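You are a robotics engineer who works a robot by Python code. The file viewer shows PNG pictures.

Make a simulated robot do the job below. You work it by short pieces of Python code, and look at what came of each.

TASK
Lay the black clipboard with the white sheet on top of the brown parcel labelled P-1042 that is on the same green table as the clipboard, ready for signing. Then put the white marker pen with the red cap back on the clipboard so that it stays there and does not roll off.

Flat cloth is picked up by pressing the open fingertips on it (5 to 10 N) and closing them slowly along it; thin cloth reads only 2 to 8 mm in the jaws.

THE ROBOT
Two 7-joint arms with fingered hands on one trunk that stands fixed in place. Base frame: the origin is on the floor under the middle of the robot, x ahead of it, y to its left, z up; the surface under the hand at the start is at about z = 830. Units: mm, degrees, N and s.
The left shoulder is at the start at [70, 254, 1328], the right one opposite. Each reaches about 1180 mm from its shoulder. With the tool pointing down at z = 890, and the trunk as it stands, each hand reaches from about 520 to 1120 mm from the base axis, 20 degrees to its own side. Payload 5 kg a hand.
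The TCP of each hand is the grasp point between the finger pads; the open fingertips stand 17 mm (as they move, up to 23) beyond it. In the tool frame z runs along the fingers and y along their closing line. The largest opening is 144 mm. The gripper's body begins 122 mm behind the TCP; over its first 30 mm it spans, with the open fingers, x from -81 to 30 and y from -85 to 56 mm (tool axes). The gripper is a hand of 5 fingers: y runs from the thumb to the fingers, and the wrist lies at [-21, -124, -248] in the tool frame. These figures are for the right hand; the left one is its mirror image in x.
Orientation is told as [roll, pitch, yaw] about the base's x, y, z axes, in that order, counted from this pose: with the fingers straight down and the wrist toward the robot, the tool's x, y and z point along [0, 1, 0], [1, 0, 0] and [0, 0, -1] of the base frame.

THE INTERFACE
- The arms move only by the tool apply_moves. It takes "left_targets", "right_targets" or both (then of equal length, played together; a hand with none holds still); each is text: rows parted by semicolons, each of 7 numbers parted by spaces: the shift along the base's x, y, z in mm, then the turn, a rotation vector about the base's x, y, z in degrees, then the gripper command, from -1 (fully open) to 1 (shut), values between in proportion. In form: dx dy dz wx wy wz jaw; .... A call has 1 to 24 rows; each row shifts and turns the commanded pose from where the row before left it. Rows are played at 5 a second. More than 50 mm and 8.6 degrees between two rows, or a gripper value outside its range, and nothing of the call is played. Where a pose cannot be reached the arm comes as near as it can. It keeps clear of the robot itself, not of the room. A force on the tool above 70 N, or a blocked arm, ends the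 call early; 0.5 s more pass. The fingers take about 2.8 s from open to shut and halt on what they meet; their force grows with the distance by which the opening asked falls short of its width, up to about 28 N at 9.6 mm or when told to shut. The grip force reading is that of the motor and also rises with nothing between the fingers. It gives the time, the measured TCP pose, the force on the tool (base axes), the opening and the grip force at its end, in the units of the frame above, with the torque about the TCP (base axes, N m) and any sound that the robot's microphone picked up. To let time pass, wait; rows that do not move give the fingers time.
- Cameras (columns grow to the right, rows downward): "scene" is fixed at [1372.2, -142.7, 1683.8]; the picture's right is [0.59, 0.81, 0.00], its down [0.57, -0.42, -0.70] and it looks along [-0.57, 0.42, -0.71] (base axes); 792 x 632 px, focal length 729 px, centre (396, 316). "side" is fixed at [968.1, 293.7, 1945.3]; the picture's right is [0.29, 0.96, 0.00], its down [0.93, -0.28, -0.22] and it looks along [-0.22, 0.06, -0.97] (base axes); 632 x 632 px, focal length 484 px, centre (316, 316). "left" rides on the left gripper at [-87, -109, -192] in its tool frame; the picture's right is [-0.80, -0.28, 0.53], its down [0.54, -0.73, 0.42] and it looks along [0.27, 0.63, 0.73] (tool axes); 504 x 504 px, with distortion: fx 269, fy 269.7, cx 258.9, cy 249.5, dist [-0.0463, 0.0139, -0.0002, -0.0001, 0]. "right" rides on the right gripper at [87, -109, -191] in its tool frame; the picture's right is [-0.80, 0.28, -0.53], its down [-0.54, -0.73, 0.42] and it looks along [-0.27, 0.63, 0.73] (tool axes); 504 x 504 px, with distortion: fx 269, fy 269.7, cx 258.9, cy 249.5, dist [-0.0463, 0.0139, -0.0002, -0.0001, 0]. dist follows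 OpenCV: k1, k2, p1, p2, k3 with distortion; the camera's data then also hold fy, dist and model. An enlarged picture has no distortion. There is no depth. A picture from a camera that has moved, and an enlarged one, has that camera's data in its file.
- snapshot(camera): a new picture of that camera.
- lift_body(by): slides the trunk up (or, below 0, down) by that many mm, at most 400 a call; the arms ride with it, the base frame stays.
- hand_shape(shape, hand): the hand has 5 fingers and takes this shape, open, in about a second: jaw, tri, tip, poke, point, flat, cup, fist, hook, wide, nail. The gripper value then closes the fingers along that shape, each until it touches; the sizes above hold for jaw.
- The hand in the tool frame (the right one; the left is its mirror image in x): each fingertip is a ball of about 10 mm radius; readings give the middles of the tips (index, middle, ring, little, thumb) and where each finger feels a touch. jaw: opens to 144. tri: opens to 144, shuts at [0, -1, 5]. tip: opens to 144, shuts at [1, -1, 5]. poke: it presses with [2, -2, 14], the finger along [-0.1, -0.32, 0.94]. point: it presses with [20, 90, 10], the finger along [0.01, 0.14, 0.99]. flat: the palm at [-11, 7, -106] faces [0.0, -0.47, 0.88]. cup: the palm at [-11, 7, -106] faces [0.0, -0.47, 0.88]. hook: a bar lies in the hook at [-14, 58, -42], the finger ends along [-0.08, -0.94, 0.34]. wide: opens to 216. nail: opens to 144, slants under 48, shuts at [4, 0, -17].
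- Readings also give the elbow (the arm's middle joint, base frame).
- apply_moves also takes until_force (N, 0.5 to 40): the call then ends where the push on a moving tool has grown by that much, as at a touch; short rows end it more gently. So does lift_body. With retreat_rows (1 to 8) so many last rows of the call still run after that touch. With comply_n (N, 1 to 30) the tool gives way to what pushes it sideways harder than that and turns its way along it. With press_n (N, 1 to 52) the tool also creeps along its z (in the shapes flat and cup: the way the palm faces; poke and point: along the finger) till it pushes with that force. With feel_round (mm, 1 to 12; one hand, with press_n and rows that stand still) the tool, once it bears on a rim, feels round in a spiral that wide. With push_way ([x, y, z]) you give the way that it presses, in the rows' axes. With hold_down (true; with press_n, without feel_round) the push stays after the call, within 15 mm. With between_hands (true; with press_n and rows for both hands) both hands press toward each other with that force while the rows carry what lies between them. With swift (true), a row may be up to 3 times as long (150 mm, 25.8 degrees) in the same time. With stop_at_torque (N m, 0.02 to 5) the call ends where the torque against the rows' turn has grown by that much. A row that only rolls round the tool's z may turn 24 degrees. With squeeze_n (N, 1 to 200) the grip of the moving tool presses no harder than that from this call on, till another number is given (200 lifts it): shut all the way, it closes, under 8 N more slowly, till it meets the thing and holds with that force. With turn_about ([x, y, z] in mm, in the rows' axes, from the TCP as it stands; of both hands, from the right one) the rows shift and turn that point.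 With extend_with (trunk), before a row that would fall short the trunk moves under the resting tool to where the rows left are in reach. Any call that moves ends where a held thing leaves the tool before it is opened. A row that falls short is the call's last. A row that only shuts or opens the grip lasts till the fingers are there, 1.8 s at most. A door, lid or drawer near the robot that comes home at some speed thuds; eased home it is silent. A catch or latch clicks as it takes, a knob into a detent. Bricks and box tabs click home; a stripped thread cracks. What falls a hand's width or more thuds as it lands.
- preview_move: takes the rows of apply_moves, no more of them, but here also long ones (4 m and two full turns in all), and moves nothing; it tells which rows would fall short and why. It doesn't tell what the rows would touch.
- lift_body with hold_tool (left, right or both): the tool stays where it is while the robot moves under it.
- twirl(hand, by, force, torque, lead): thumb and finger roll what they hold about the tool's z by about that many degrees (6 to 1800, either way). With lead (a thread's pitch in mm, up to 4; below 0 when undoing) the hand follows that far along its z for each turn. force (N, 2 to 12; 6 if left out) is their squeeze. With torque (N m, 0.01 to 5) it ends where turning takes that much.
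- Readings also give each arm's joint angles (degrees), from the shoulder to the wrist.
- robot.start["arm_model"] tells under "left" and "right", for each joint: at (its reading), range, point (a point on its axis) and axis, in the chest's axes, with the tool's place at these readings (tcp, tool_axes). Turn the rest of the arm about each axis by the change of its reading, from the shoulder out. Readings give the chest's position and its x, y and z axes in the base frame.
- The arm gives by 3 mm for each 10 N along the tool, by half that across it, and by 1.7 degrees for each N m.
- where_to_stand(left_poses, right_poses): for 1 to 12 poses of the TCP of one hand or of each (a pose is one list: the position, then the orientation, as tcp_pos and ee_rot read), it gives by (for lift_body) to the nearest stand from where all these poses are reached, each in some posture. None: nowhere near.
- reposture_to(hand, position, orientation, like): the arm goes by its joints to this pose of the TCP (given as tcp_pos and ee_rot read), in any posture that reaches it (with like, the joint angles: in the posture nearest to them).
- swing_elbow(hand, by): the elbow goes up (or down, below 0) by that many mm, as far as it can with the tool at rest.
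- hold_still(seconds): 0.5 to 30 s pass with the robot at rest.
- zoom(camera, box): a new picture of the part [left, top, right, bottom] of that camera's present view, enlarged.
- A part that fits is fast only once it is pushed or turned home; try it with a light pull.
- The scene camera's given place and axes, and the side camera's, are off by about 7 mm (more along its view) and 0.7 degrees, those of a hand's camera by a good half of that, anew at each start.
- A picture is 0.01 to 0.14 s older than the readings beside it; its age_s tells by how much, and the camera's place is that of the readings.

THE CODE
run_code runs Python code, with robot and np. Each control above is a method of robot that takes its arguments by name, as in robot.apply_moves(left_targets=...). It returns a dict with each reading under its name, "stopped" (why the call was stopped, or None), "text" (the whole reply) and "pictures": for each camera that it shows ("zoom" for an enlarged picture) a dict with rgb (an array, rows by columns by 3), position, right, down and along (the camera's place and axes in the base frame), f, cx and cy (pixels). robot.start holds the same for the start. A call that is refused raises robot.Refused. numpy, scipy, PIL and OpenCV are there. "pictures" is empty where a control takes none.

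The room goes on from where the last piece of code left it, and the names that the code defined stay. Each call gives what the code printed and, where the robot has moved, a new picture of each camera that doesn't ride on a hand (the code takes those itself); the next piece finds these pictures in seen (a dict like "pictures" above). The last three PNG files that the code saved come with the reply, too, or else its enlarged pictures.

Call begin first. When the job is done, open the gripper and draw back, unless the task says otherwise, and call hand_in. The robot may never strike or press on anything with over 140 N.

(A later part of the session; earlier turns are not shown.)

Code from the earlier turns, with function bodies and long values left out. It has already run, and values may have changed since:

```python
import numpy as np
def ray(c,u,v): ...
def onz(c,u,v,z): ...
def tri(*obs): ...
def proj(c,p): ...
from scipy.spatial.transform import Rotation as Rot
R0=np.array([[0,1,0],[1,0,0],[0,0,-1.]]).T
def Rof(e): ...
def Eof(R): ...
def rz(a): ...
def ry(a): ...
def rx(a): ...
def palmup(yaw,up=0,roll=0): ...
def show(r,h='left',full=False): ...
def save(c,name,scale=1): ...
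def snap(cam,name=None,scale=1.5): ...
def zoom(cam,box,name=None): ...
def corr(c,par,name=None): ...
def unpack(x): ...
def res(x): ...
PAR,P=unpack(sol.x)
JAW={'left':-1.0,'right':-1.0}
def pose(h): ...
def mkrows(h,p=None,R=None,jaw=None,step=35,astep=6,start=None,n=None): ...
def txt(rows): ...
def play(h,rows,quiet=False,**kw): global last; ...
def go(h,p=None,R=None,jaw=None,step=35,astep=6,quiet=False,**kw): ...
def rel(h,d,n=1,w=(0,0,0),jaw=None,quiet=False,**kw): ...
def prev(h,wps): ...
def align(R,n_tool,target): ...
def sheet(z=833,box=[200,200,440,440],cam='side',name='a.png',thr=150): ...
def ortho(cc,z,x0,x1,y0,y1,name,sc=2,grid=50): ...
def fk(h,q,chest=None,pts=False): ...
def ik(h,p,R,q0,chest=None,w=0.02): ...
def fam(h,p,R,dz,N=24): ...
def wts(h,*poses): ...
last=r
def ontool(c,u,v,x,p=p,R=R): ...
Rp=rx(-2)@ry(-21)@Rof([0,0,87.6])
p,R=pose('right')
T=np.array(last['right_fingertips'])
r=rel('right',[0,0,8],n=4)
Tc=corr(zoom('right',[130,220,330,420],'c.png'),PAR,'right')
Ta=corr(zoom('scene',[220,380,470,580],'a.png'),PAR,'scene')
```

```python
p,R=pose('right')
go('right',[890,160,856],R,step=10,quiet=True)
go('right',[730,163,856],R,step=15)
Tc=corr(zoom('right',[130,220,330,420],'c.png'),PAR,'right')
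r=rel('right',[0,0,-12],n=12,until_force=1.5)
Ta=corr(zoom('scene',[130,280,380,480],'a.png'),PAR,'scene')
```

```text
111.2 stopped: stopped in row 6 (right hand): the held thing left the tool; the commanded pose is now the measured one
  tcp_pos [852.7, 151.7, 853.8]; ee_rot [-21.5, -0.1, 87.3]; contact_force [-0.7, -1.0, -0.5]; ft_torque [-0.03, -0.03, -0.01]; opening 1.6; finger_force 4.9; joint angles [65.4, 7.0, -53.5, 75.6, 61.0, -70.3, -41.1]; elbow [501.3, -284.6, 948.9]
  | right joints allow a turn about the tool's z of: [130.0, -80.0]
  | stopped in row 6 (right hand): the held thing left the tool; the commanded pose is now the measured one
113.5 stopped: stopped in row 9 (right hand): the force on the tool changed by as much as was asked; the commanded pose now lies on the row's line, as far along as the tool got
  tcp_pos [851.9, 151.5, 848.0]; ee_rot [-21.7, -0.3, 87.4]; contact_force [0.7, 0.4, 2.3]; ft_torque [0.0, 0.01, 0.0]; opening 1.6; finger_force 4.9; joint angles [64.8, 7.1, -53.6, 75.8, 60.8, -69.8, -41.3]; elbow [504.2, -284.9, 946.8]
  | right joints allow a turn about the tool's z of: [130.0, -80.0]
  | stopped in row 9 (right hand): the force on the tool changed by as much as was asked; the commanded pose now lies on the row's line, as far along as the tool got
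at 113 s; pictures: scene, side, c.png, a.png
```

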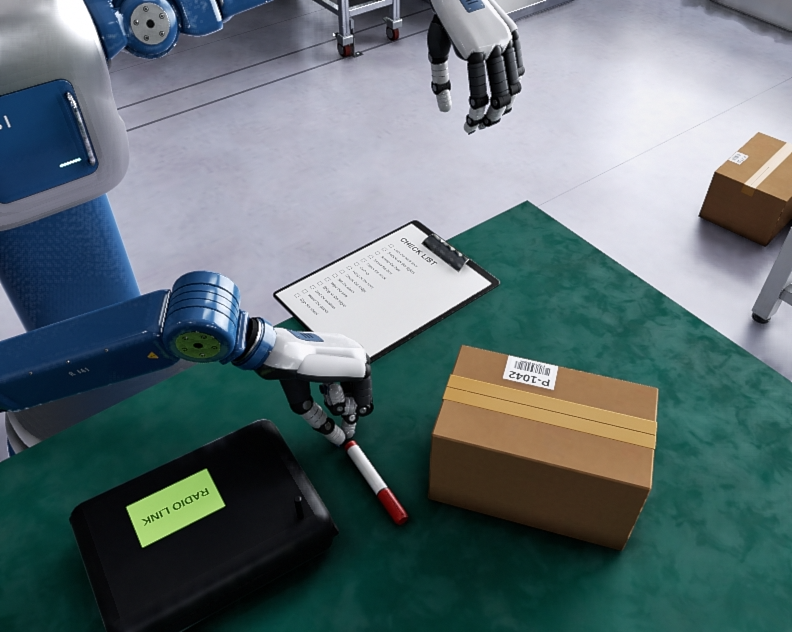

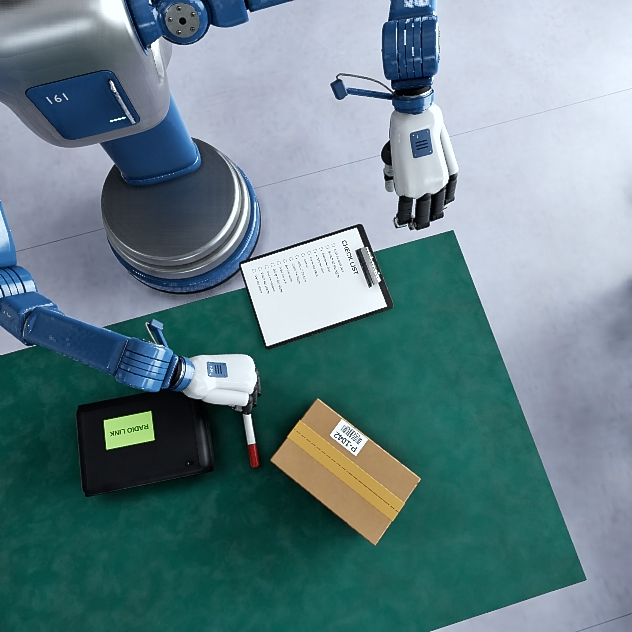

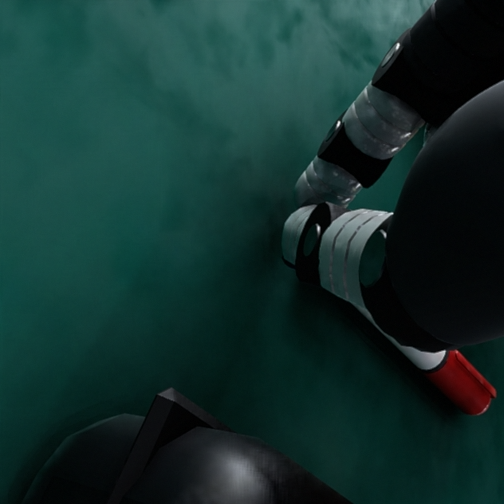

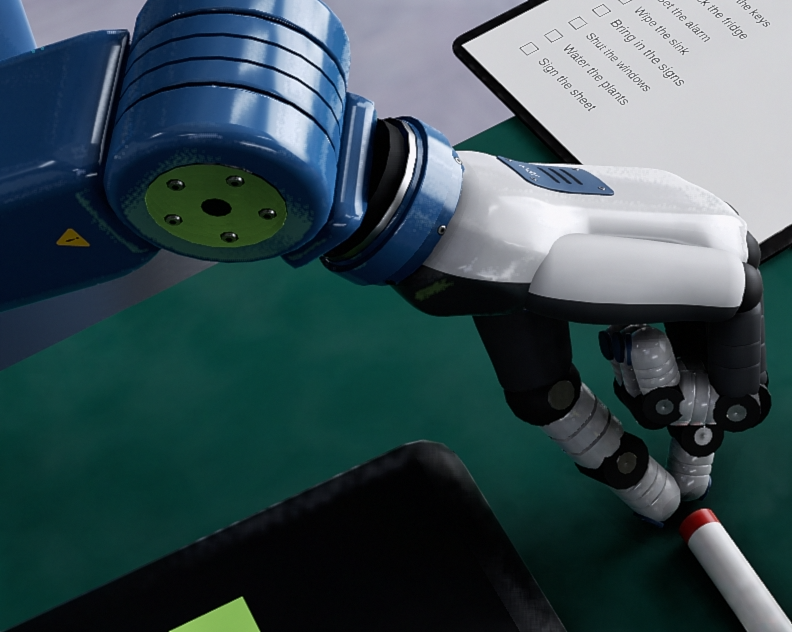

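```python
rel('right',[-10,0,0],n=2,quiet=True)
rel('right',[0,0,100],n=6,quiet=True)
r=robot.hand_shape(shape='nail',hand='right');last=r;JAW['right']=-1
r=rel('right',[0,0,0],n=3,jaw=0.55,squeeze_n=5)
print(r['right_fingertips'])
Tc=corr(zoom('right',[130,220,330,420],'c.png'),PAR,'right')
Ta=corr(zoom('scene',[210,260,480,476],'a.png'),PAR,'scene')
Za=corr(zoom('side',[160,360,330,530],'b.png'),PAR,'side')
```

```text
119.0 stopped: None
  tcp_pos [842.3, 152.2, 949.0]; ee_rot [-21.5, -0.1, 87.4]; contact_force [0.2, 0.7, -0.8]; ft_torque [0.01, 0.01, 0.0]; opening 36.4; finger_force 1.6; joint angles [71.2, 6.4, -50.8, 77.6, 63.3, -76.8, -37.7]; elbow [519.6, -280.5, 996.1]
  | right joints allow a turn about the tool's z of: [140.0, -80.0]
[[2.8, 27.3, -15.6], [-11.9, -5.9, -67.4], [-35.0, -9.8, -79.3], [-50.8, -12.0, -88.0], [1.7, -32.0, -16.4]]
at 119 s; pictures: scene, side, c.png, a.png, b.png
```

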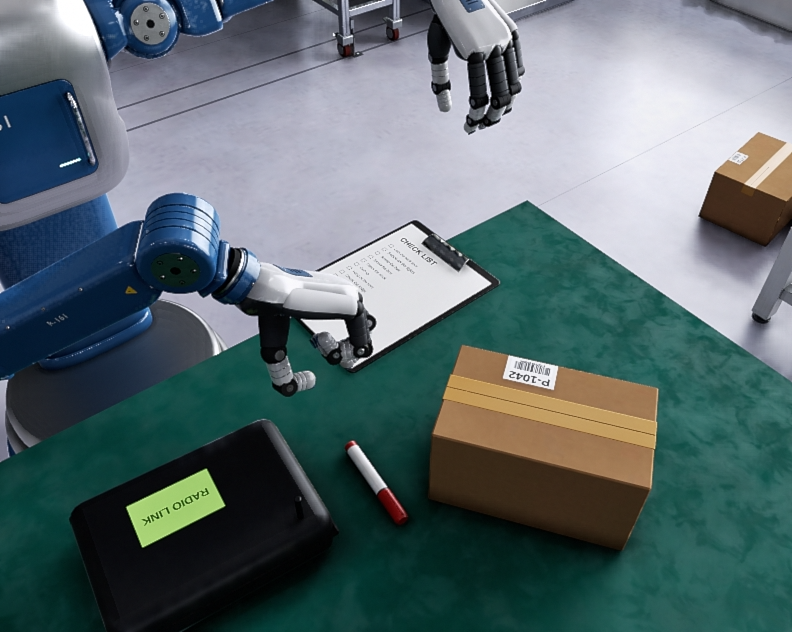

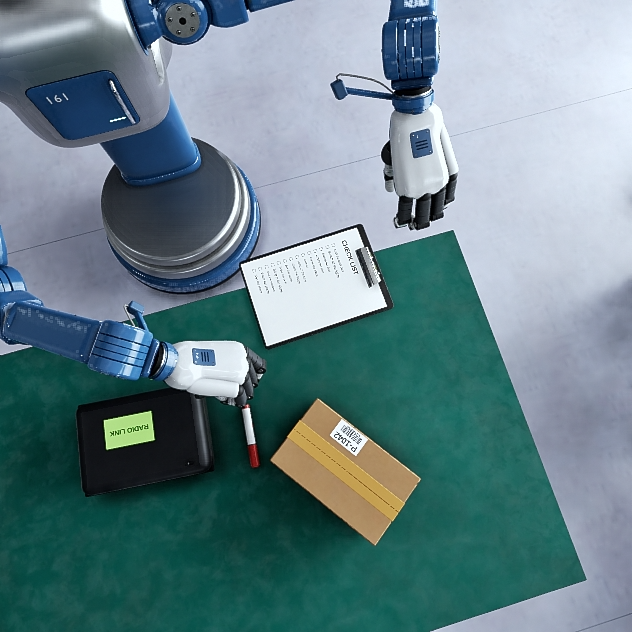

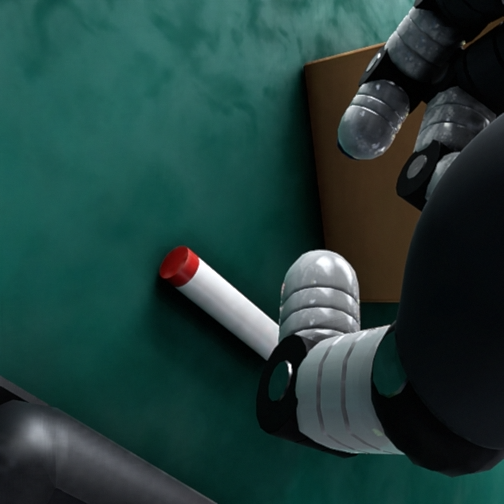

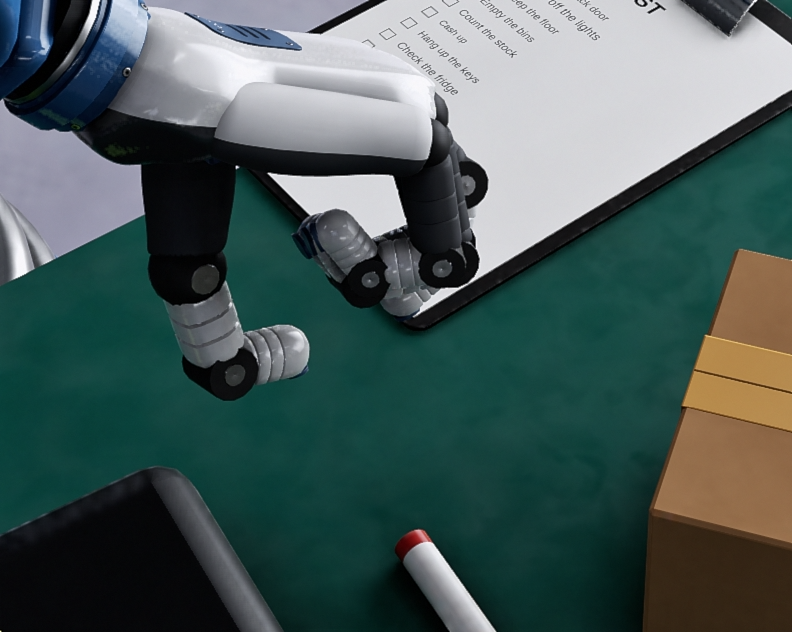

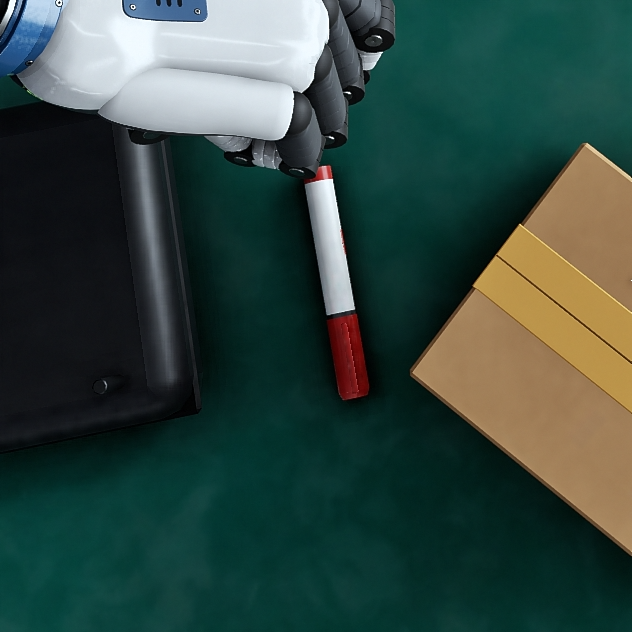

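```python
print('pen side',onz(Za,316,168,839),onz(Za,355,398,839));print('pen hand',onz(Tc,176,262,839),onz(Tc,277,343,839))
p,R=pose('right')
off=np.array([0,4,0])
for nme,u,v,x in [('thumb tip c',290,348,2),('IP outer',184,375,3),('IP low',225,399,3),('MCP outer',148,275,5),('idx PIP',487,183,5),('nail',305,375,0)]:
    q=ontool(Ta,u,v,x,p+off,R);print(nme,q)
for t in [10,14,18]:
    Rn=ry(-t)@Rof([0,0,84]);print(t);prev('right',[(np.array([940,146,839])-Rn@[3,0,-13],Rn)])
```

```text
pen side [874.3 154.3 839. ] [1009.9  143.6  839. ]
pen hand [870.8 151.6 839. ] [953.1 146.4 839. ]
thumb tip c [  2.  -31.  -14.4]
IP outer [  3.  -78.7 -25.2]
IP low [  3.  -65.2  -5.4]
MCP outer [  5.  -78.8 -74.7]
idx PIP [  5.   80.9 -44.2]
nail [  0.  -28.8   0.1]
10
every row is in reach
right fingertips at the last pose, as now bent (base frame): [[942.0, 172.0, 842.0], [944.0, 137.0, 894.0], [964.0, 131.0, 910.0], [978.0, 127.0, 922.0], [937.0, 113.0, 842.0]]
14
every row is in reach
right fingertips at the last pose, as now bent (base frame): [[942.0, 172.0, 842.0], [940.0, 137.0, 894.0], [959.0, 131.0, 912.0], [972.0, 127.0, 924.0], [936.0, 113.0, 842.0]]
18
every row is in reach
right fingertips at the last pose, as now bent (base frame): [[941.0, 172.0, 842.0], [936.0, 137.0, 894.0], [954.0, 131.0, 913.0], [966.0, 127.0, 926.0], [936.0, 113.0, 842.0]]
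at 119 s; pictures: scene, side
```

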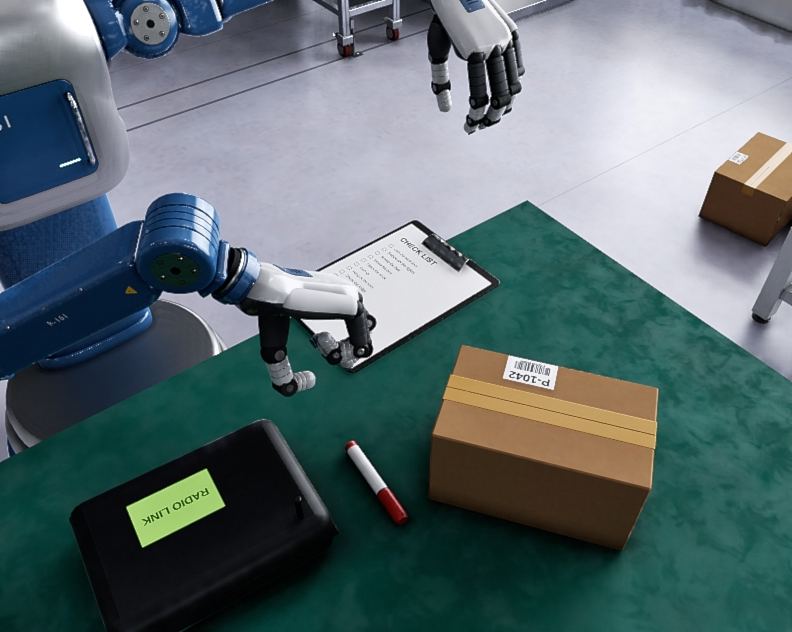

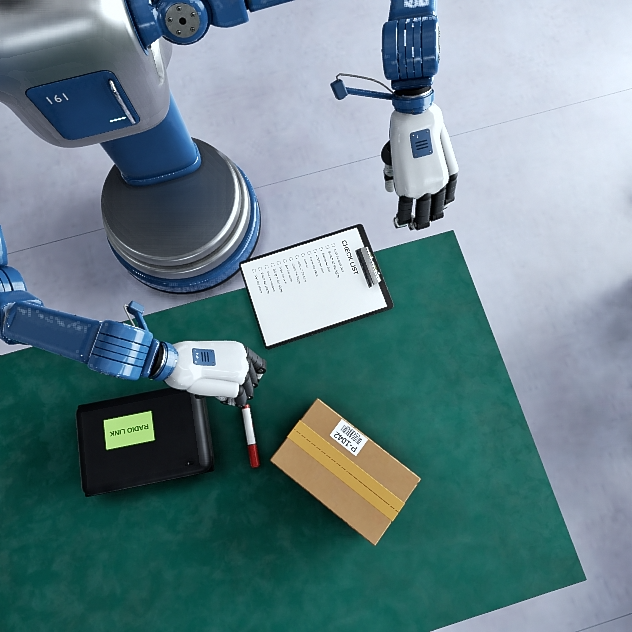

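```python
q=tri((Ta,443,268),(Za,297,170));print(q);lp=R.T@(q[0]-p-off);print('little PIP cap',lp)
pts={'littlePIP':lp+[0,11,0],'littleMCP':np.array([-80,15,-105]),'ringPIP':np.array([lp[0]+22,lp[1]+20,lp[2]+8]),'idxPIP':np.array([-5,78,-44])}
A=np.array([912.4,308]);Dd=np.array([1001.2,188.4]);u=(A-Dd)/np.linalg.norm(A-Dd);v=np.array([u[1],-u[0]])
def dpar(w):
    a=(w[:2]-Dd)@u;b=(w[:2]-Dd)@v
    return np.hypot(max(0,-a),max(0,-b)) if (a<0 or b<0) else -min(a,b)
for t in [10,14,18]:
    Rn=ry(-t)@Rof([0,0,85.8]);pn=np.array([940,147,839])-Rn@[3,0,-13]
    print(t,{k:((pn+Rn@w).round(0),round(dpar(pn+Rn@w))) for k,w in pts.items()})
```

```text
(array([ 889.8,  170. , 1034.6]), [0.8, 0.8])
little PIP cap [-74.9  16.1 -62.5]
10 {'littlePIP': (array([1010.,  168.,  902.]), 22), 'littleMCP': (array([1007.,  156.,  944.]), 33), 'ringPIP': (array([990., 179., 890.]), 14), 'idxPIP': (array([948., 224., 872.]), 21)}
14 {'littlePIP': (array([1005.,  168.,  906.]), 21), 'littleMCP': (array([999., 156., 949.]), 33), 'ringPIP': (array([987., 179., 893.]), 17), 'idxPIP': (array([946., 224., 872.]), 23)}
18 {'littlePIP': (array([1001.,  168.,  911.]), 20), 'littleMCP': (array([991., 156., 952.]), 34), 'ringPIP': (array([983., 179., 896.]), 20), 'idxPIP': (array([943., 224., 873.]), 25)}
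at 119 s; pictures: none, as the robot has not moved
```

```python
Rn=ry(-13)@Rof([0,0,85.8]);pn=np.array([940,147,839])-Rn@[3,0,-13];print(pn)
r=rel('right',[0,0,0],n=4,jaw=0.57,quiet=True);print(r['right_opening'],r['right_fingertips'])
go('right',pn+[-25,0,110],Rn,step=20,quiet=True)
go('right',pn+[0,0,26],Rn,step=12,until_force=3)
p,R=pose('right');T=np.array(last['right_fingertips']);print(T,p+R@T[0],p+R@T[4])
Tc=corr(zoom('right',[130,220,330,420],'c.png'),PAR,'right')
Ta=corr(zoom('scene',[220,360,470,560],'a.png'),PAR,'scene')
```

```text
[945.8 146.8 827. ]
31.8 [[2.6, 26.0, -16.6], [-11.9, -5.9, -67.4], [-35.0, -9.8, -79.3], [-51.9, -10.9, -88.3], [3.2, -26.6, -18.3]]
125.4 stopped: None
  tcp_pos [946.4, 149.2, 854.1]; ee_rot [-12.7, -1.2, 85.8]; contact_force [0.2, 0.0, 0.4]; ft_torque [-0.01, -0.03, -0.01]; opening 31.8; finger_force 0.1; joint angles [80.1, -1.3, -64.4, 39.5, 86.5, -64.6, -57.2]; elbow [532.5, -213.1, 1056.3]
  | right joints allow a turn about the tool's z of: [140.0, -10.0]
[[  2.6  26.  -16.6]
 [-11.9  -5.9 -67.4]
 [-35.   -9.8 -79.3]
 [-51.9 -10.9 -88.3]
 [  3.2 -26.6 -18.3]] [942.1 175.3 870.3] [937.3 122.8 870.7]
at 125 s; pictures: scene, side, c.png, a.png
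```

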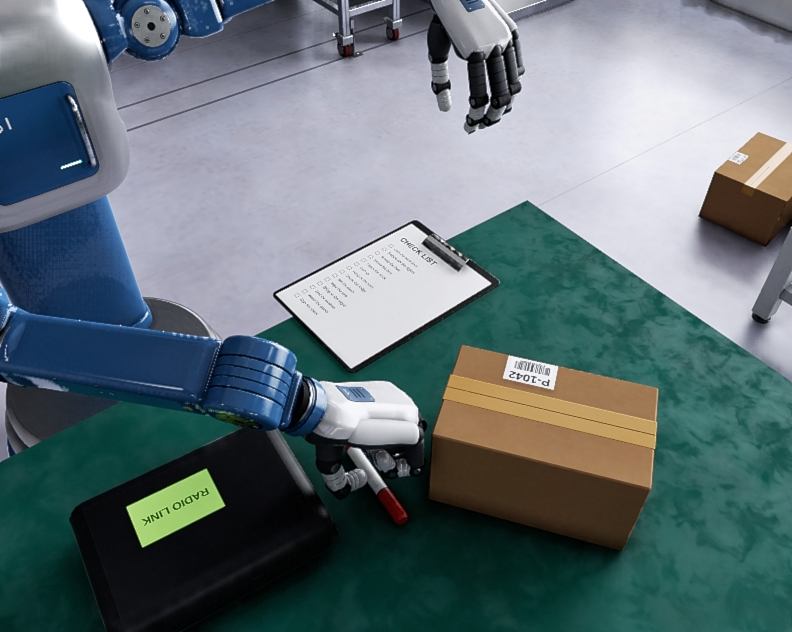

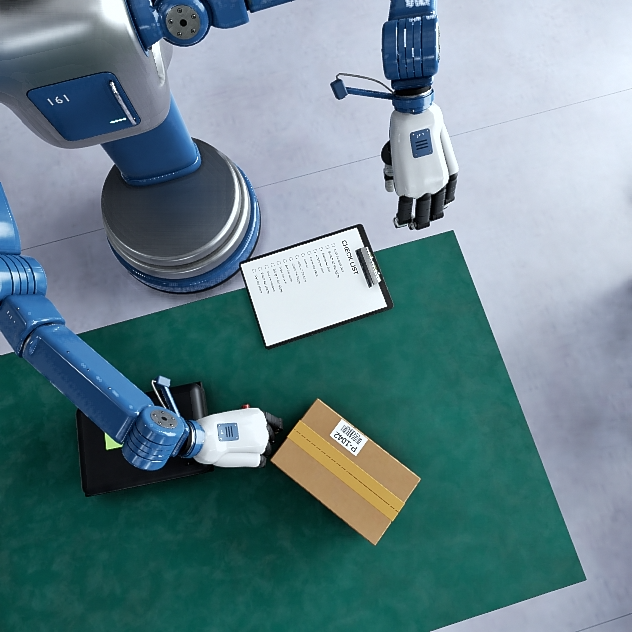

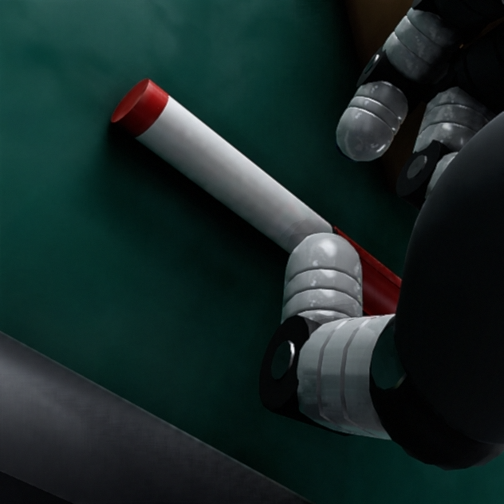

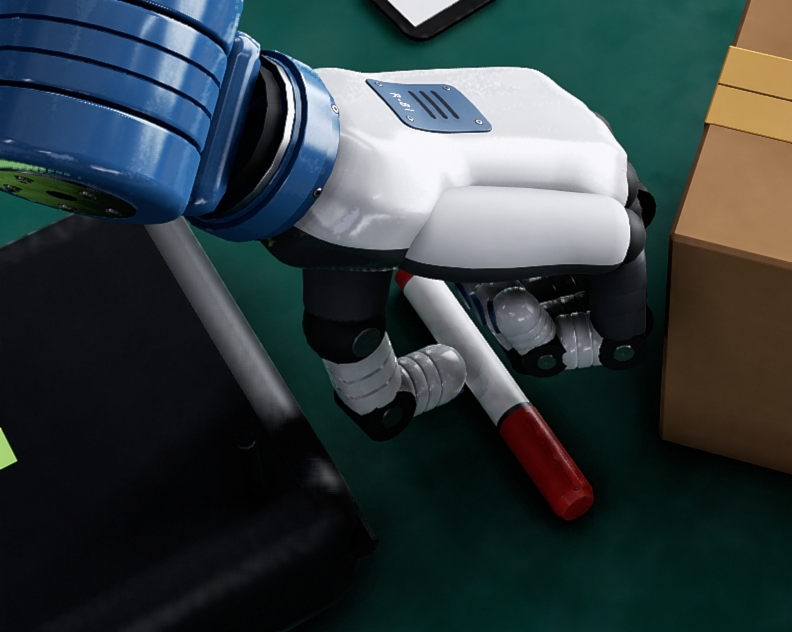

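```python
print(onz(Tc,132,101,839),onz(Tc,318,246,839))
rel('right',[2,-2.5,-4],n=1,quiet=True)
r=rel('right',[0,0,-28],n=14,until_force=3)
if 'force' in (r['stopped'] or '') and r['right_tcp_pos'][2]<833:
    r=rel('right',[0,0,0],n=6,jaw=1,squeeze_n=5,press_n=3)
    print(r['right_fingertips'])
    r=rel('right',[0,0,10],n=3)
    print(r['right_fingertips'])
Tc=corr(zoom('right',[130,220,330,420],'c.png'),PAR,'right')
Ta=corr(zoom('scene',[220,360,470,560],'a.png'),PAR,'scene')
```

```text
[871.2 150.4 839. ] [958.7 143.5 839. ]
130.0 stopped: stopped in row 14 (right hand): the force on the tool changed by as much as was asked; the commanded pose now lies on the row's line, as far along as the tool got
  tcp_pos [948.6, 144.8, 825.4]; ee_rot [-12.8, -1.2, 85.9]; contact_force [1.4, 0.0, 1.5]; ft_torque [0.05, 0.0, 0.0]; opening 31.8; finger_force 0.1; joint angles [79.8, -0.8, -69.2, 38.3, 91.1, -61.5, -59.0]; elbow [531.4, -214.0, 1054.0]
  | right_touch: [[7.5, 20.5, -5.3], -, -, -, -]
  | right joints allow a turn about the tool's z of: [140.0, -10.0]
  | stopped in row 14 (right hand): the force on the tool changed by as much as was asked; the commanded pose now lies on the row's line, as far along as the tool got
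132.3 stopped: None
  tcp_pos [949.0, 144.9, 825.5]; ee_rot [-12.8, -1.2, 85.9]; contact_force [-1.4, 1.2, 3.3]; ft_torque [-0.02, 0.01, 0.0]; opening 11.6; finger_force 4.4; joint angles [79.8, -1.0, -69.1, 37.9, 91.1, -61.6, -59.3]; elbow [531.1, -211.0, 1057.6]
  | right_touch: [[6.8, 7.2, -10.6], -, -, -, [4.4, -10.3, -16.1]]
  | right joints allow a turn about the tool's z of: [140.0, -10.0]
[[4.0, 14.7, -16.5], [-12.5, -3.6, -80.4], [-34.6, -7.7, -90.0], [-51.4, -8.3, -99.5], [3.5, -19.8, -17.9]]
133.4 stopped: None
  tcp_pos [948.9, 145.7, 835.2]; ee_rot [-12.8, -1.1, 85.9]; contact_force [-1.1, 0.3, 1.0]; ft_torque [-0.04, -0.01, -0.05]; opening 10.7; finger_force 3.7; joint angles [80.3, -0.8, -68.8, 38.4, 90.9, -62.1, -58.7]; elbow [534.3, -214.9, 1058.7]
  | right_touch: [[4.5, 6.8, -14.6], -, -, -, [3.0, -9.0, -16.3]]
  | right joints allow a turn about the tool's z of: [140.0, -10.0]
[[4.3, 15.7, -15.2], [-12.1, -5.2, -77.1], [-35.1, -7.9, -86.8], [-53.3, -9.3, -94.9], [2.1, -18.9, -16.9]]
at 133 s; pictures: scene, side, c.png, a.png
```

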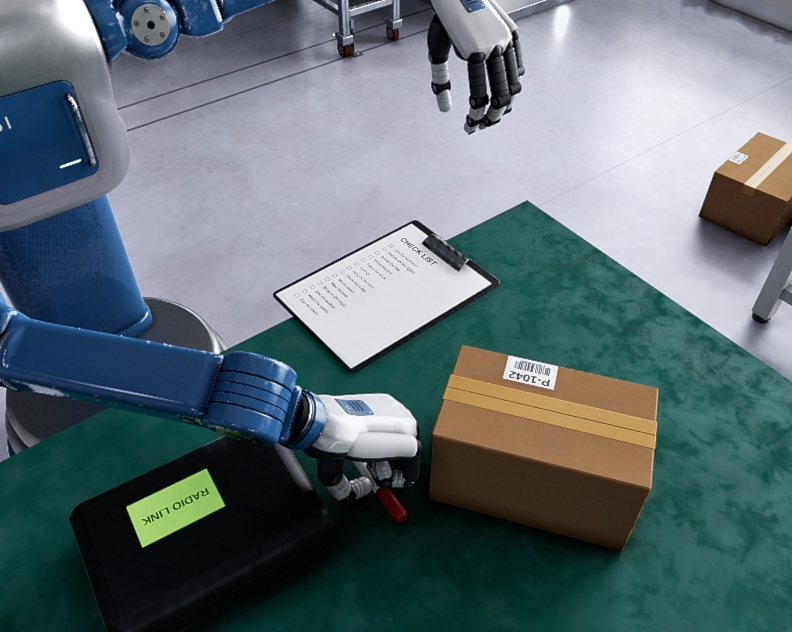

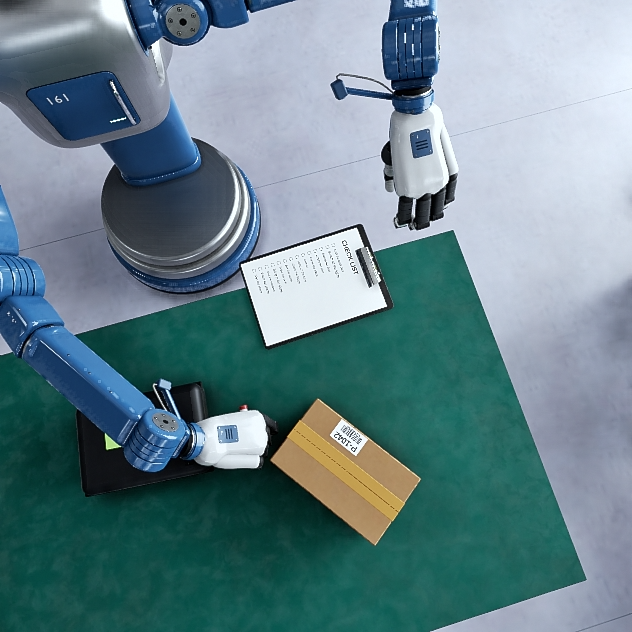

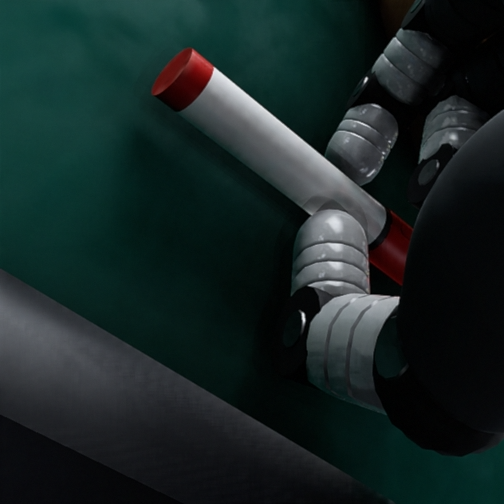

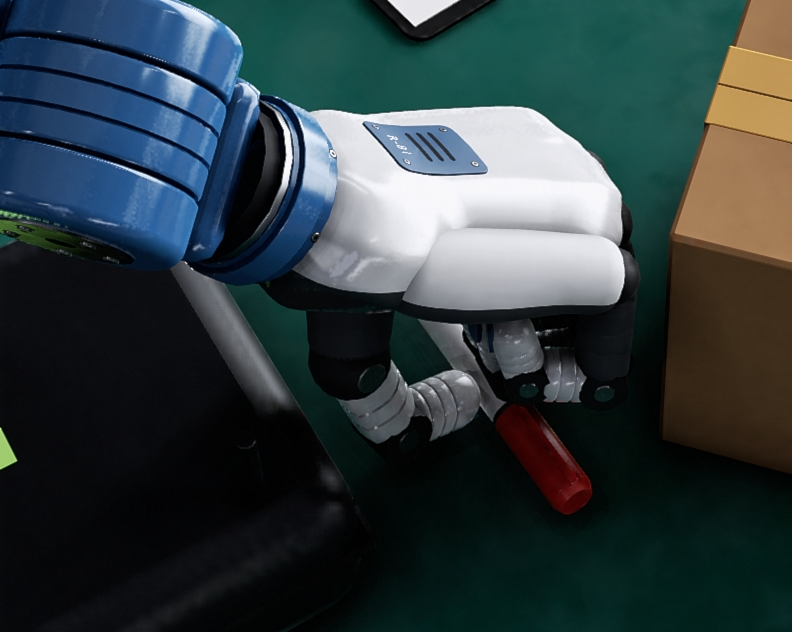

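```python
for d in ([-40,4,0],[-60,10,0],[-60,4,0],[-55,0,0]):
    r=rel('right',d,n=8,quiet=True)
    print(r['clock'],r['stopped'],r['right_tcp_pos'],r['right_opening'],r['right_finger_force'],r.get('right_touch'))
    if r['stopped']:break
Tc=corr(zoom('right',[130,220,330,420],'c.png'),PAR,'right')
Ta=corr(zoom('scene',[160,270,410,470],'a.png'),PAR,'scene')
```

```text
135.3 None [908.0, 148.2, 835.9] 10.7 3.3 [[4.5, 6.9, -14.9], None, None, None, [2.7, -9.1, -15.9]]
137.7 None [847.3, 158.5, 834.6] 10.7 2.4 [[3.7, 7.3, -15.2], None, None, None, [2.7, -8.5, -16.5]]
139.6 None [789.0, 161.9, 835.6] 10.7 2.9 [[4.6, 7.6, -15.3], None, None, None, [2.9, -9.4, -16.2]]
141.7 None [733.8, 162.3, 836.1] 11.2 2.9 [[5.2, 7.4, -14.5], None, None, None, [3.2, -9.0, -16.0]]
at 142 s; pictures: scene, side, c.png, a.png
```

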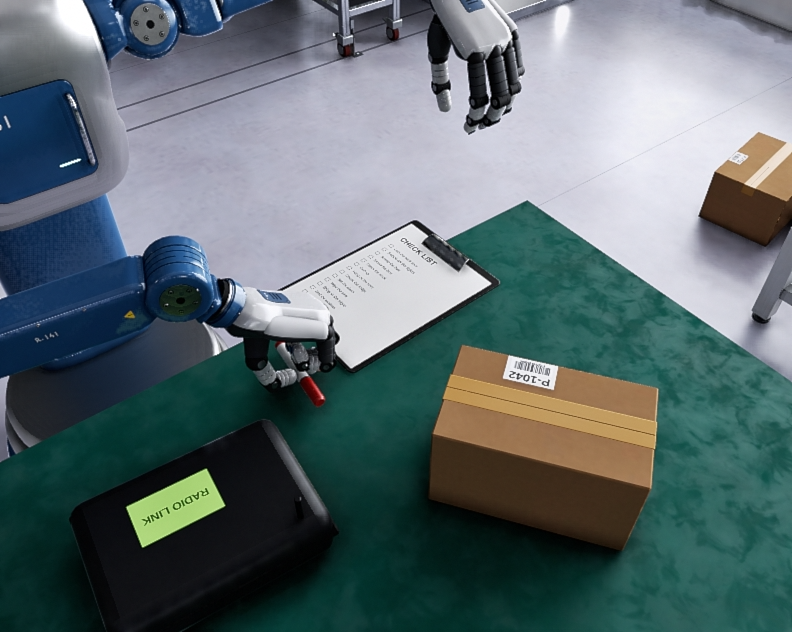

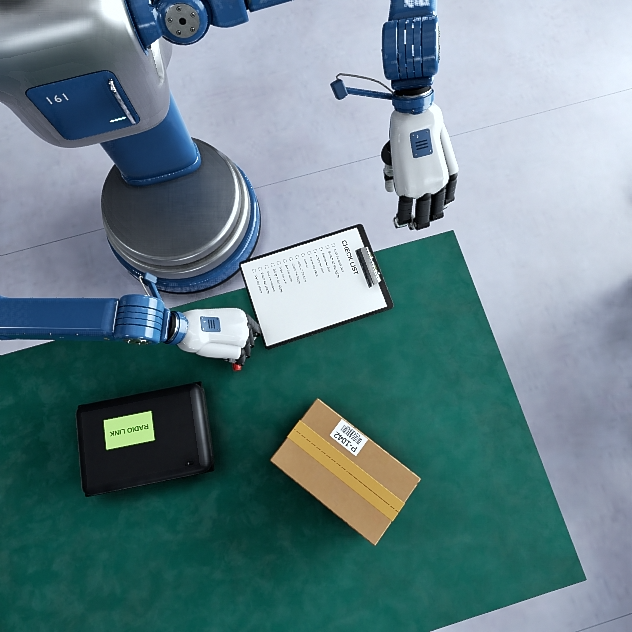

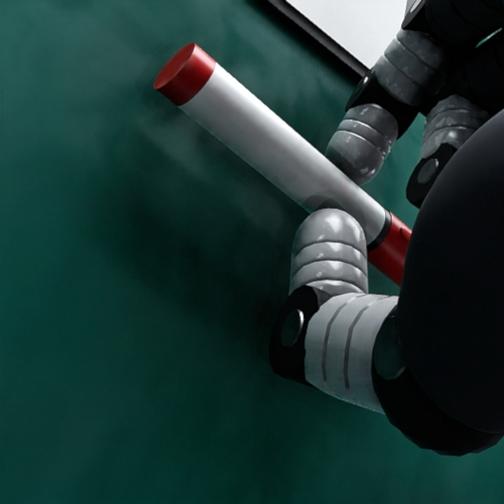

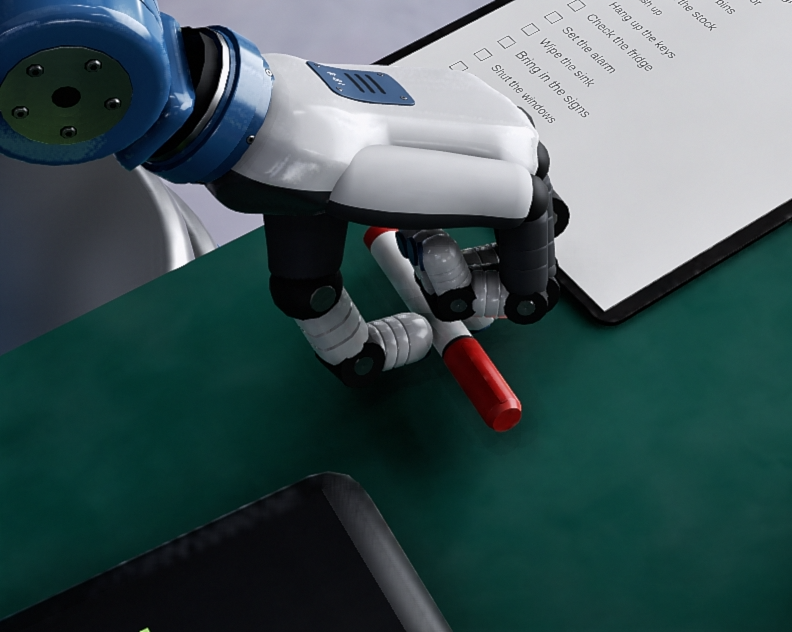

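```python
r=rel('right',[0,0,-16],n=16,until_force=1.5)
Tc0=corr(zoom('right',[130,220,330,420],'b.png'),PAR,'right')
for j in [0.82,0.76,0.68,0.58]:
    r=rel('right',[0,0,0],n=2,jaw=j,quiet=True);print(j,r['right_opening'],r.get('right_touch'),r['right_contact_force'],r['right_fingertips'][0],r['right_fingertips'][4])
Tc=corr(zoom('right',[130,220,330,420],'c.png'),PAR,'right')
```

```text
144.3 stopped: stopped in row 11 (right hand): the force on the tool changed by as much as was asked; the commanded pose now lies on the row's line, as far along as the tool got
  tcp_pos [733.6, 164.1, 827.1]; ee_rot [-12.8, -1.1, 85.9]; contact_force [-0.1, -0.9, 2.0]; ft_torque [0.01, 0.02, -0.03]; opening 11.5; finger_force 3.3; joint angles [75.5, 17.3, -76.9, 91.0, 75.1, -58.5, -18.8]; elbow [511.0, -359.6, 1018.1]
  | right_touch: [[5.4, 6.6, -13.1], -, -, -, [4.1, -10.2, -15.6]]
  | right joints allow a turn about the tool's z of: [180.0, -150.0]
  | stopped in row 11 (right hand): the force on the tool changed by as much as was asked; the commanded pose now lies on the row's line, as far along as the tool got
0.82 13.0 [[6.3, 8.7, -11.3], None, None, None, [3.7, -10.3, -16.1]] [0.1, -0.2, 1.1] [4.0, 16.6, -15.6] [2.7, -20.3, -18.3]
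0.76 17.8 [[9.3, 12.9, -4.7], None, None, None, None] [0.1, -0.4, -0.5] [4.4, 19.5, -16.0] [3.2, -20.9, -18.4]
0.68 21.4 None [0.7, 0.2, 1.0] [4.1, 20.8, -15.8] [3.2, -23.3, -17.7]
0.58 30.7 None [1.0, 0.3, 0.5] [3.2, 25.8, -15.8] [2.1, -25.7, -18.3]
at 148 s; pictures: scene, side, b.png, c.png
```

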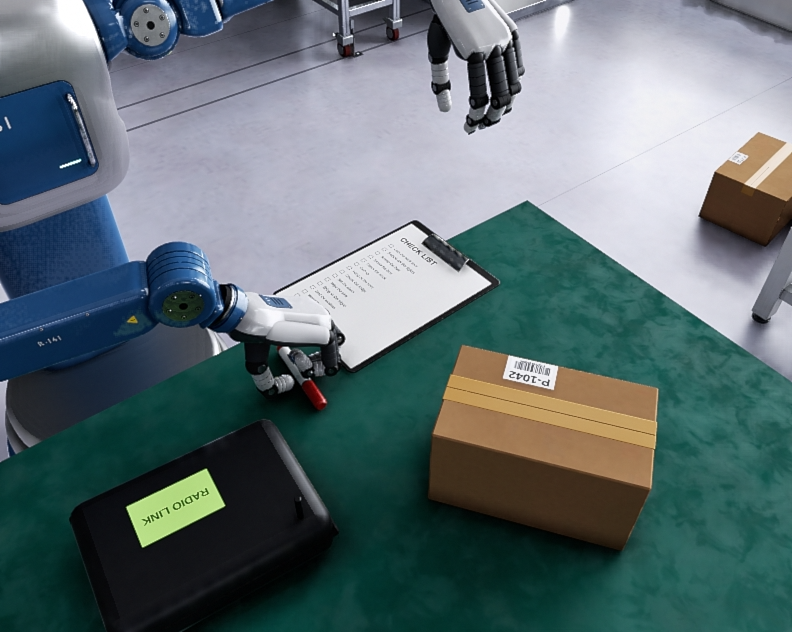

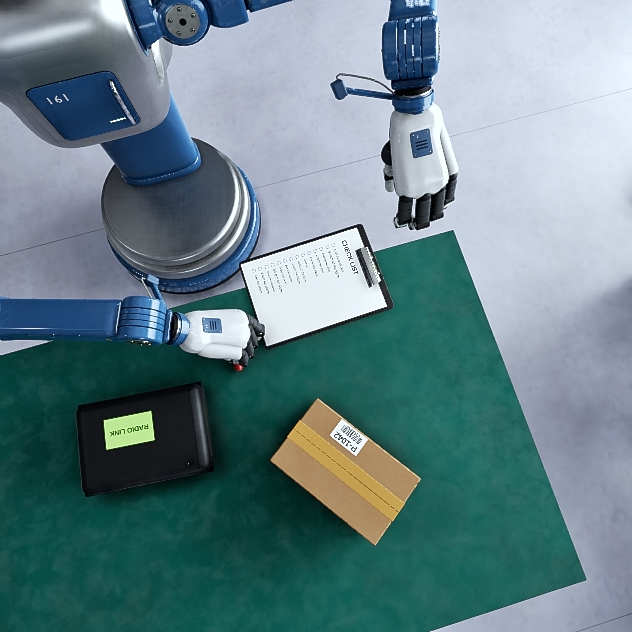

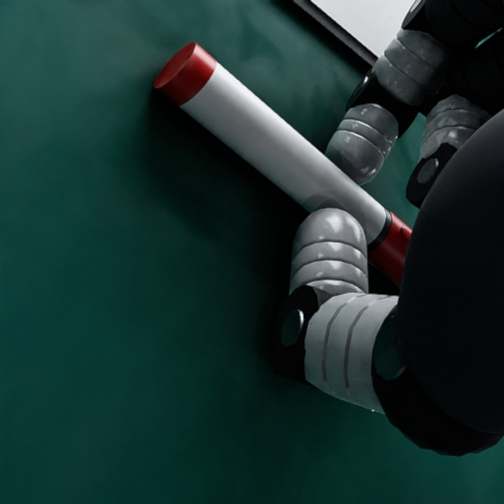

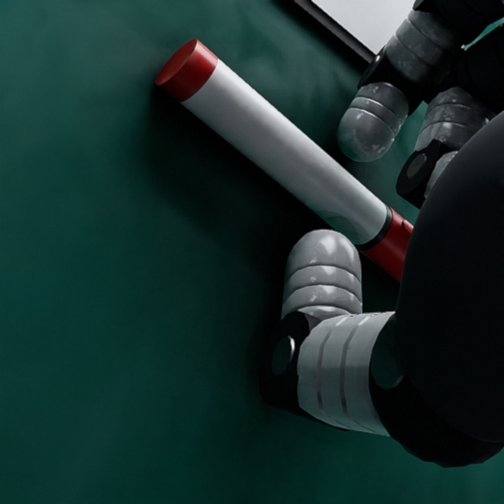

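```python
rel('right',[0,0,40],n=5,quiet=True)
rel('right',[0,0,130],n=5,quiet=True)
go('right',[600,-250,1050],Rof([0,0,30]))
r=robot.lift_body(by=200,hold_tool='left');last=r;show(r,'left');print(r['chest position'],r['right_tcp_pos'])
cc=sheet(box=[190,200,430,440]);ortho(cc,833,480,920,100,620,'a.png');
```

```text
154.9 stopped: None
  tcp_pos [602.1, -248.0, 1050.9]; ee_rot [-0.3, -0.1, 29.9]; contact_force [0.5, 0.5, -0.2]; ft_torque [-0.01, 0.0, -0.01]; opening 30.9; finger_force 0.1; joint angles [83.8, 65.9, -58.1, 127.0, 84.5, -80.5, 31.0]; elbow [292.6, -667.1, 1128.1]
  | right joints allow a turn about the tool's z of: [160.0, -200.0]
158.4 stopped: None
  tcp_pos [600.4, 558.8, 1081.5]; ee_rot [-0.1, 0.2, -0.1]; contact_force [-0.1, 0.8, -0.8]; ft_torque [-0.02, 0.03, -0.01]; opening 49.6; finger_force 0.0; joint angles [-2.4, 65.2, 21.2, 119.2, 63.3, -82.0, 18.1]; elbow [94.9, 682.7, 1143.8]
[4.6, 2.1, 1328.4] [601.0, -248.9, 1250.6]
at 158 s; pictures: scene, side, a.png
```

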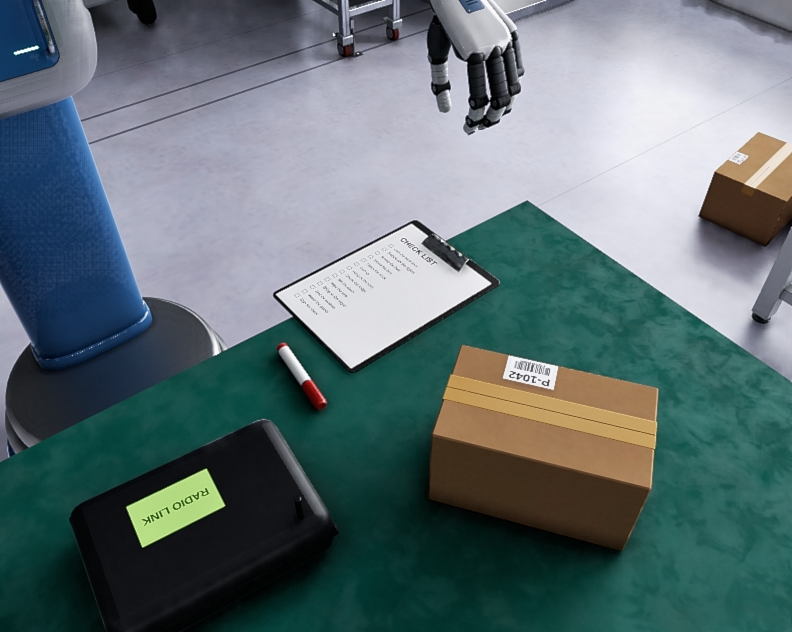

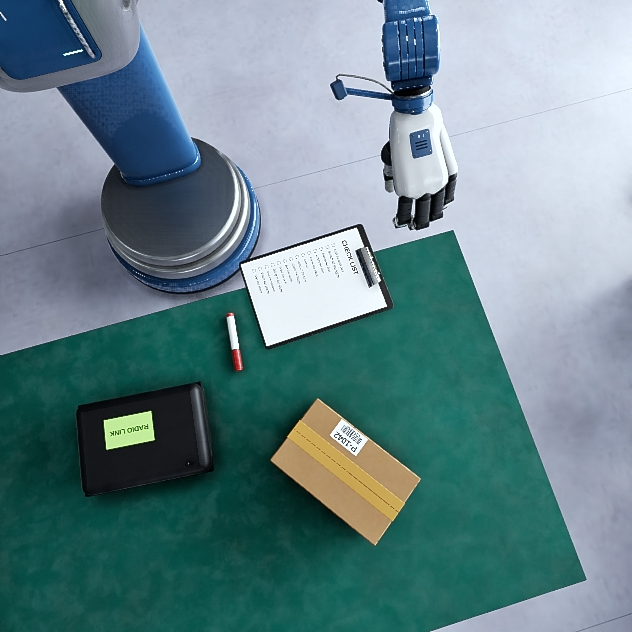

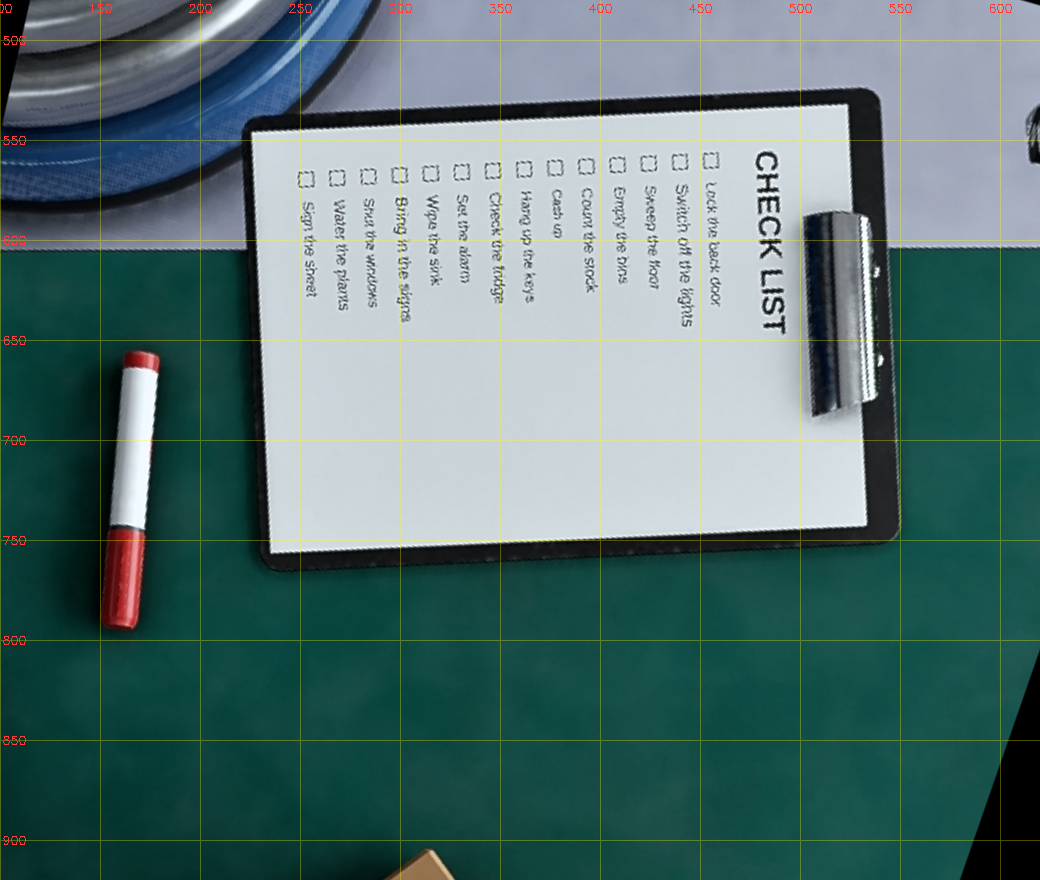

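```python
Rg=palmup(2.6,12)
w=Rot.from_matrix(Rg@R0.T).as_rotvec(degrees=True);ax=w/np.linalg.norm(w);ang=np.linalg.norm(w)
if ax[0]>0: ax=-ax;ang=360-ang
print(ax,ang)
def Rt(s): return Rot.from_rotvec(ax*ang*s,degrees=True).as_matrix()@R0
way=[([650,540,1060],Rt(.25)),([680,520,1030],Rt(.5)),([690,500,1000],Rt(.75)),([690,480,980],Rg)]
rest=[([560,440,960],Rg),([470,400,900],Rg),([470,387,831],Rg),([570,390,831],Rg),([600,395,880],Rg),([700,420,1020],Rg),([860,440,1030],palmup(-26,12)),([996,410,1000],palmup(-53.7,12))]
prev('left',way+rest)
q=np.array(last['left_joint angles'])
for p_,R_ in way+rest:
    q,e=ik('left',np.array(p_,float),R_,q,w=0.1);print(p_,q.round(0),round(e,1))
```

```text
[-0.8 -0.   0.6] 181.6361482219342
every row is in reach
left fingertips at the last pose, as now bent (base frame): [[1011.0, 406.0, 967.0], [991.0, 391.0, 966.0], [969.0, 382.0, 965.0], [943.0, 382.0, 958.0], [994.0, 414.0, 1037.0]]
[650, 540, 1060] [  3.  52.  22. 110.  64. -80.  46.] 0.1
[680, 520, 1030] [  1.  34.  29. 111.  59. -76.  76.] 0.1
[690, 500, 1000] [  1.  10.  35. 117.  46. -72. 107.] 0.1
[690, 480, 980] [  8. -16.  41. 123.  26. -69. 136.] 0.1
[560, 440, 960] [-10. -22.  41. 136.  36. -67. 133.] 0.1
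[470, 400, 900] [-31. -22.  33. 137.  46. -49. 130.] 0.1
[470, 387, 831] [-33. -22.  30. 128.  51. -41. 121.] 0.1
[570, 390, 831] [-19. -21.  31. 122.  39. -45. 127.] 0.1
[600, 395, 880] [-14. -22.  32. 126.  33. -51. 132.] 0.1
[700, 420, 1020] [  6. -17.  32. 128.  18. -70. 145.] 0.1
[860, 440, 1030] [ 25.   3.  34.  96.  43. -82. 127.] 0.2
[996, 410, 1000] [ 53.  16.  30.  39.  50. -86.  94.] 0.6
at 158 s; pictures: scene, side
```

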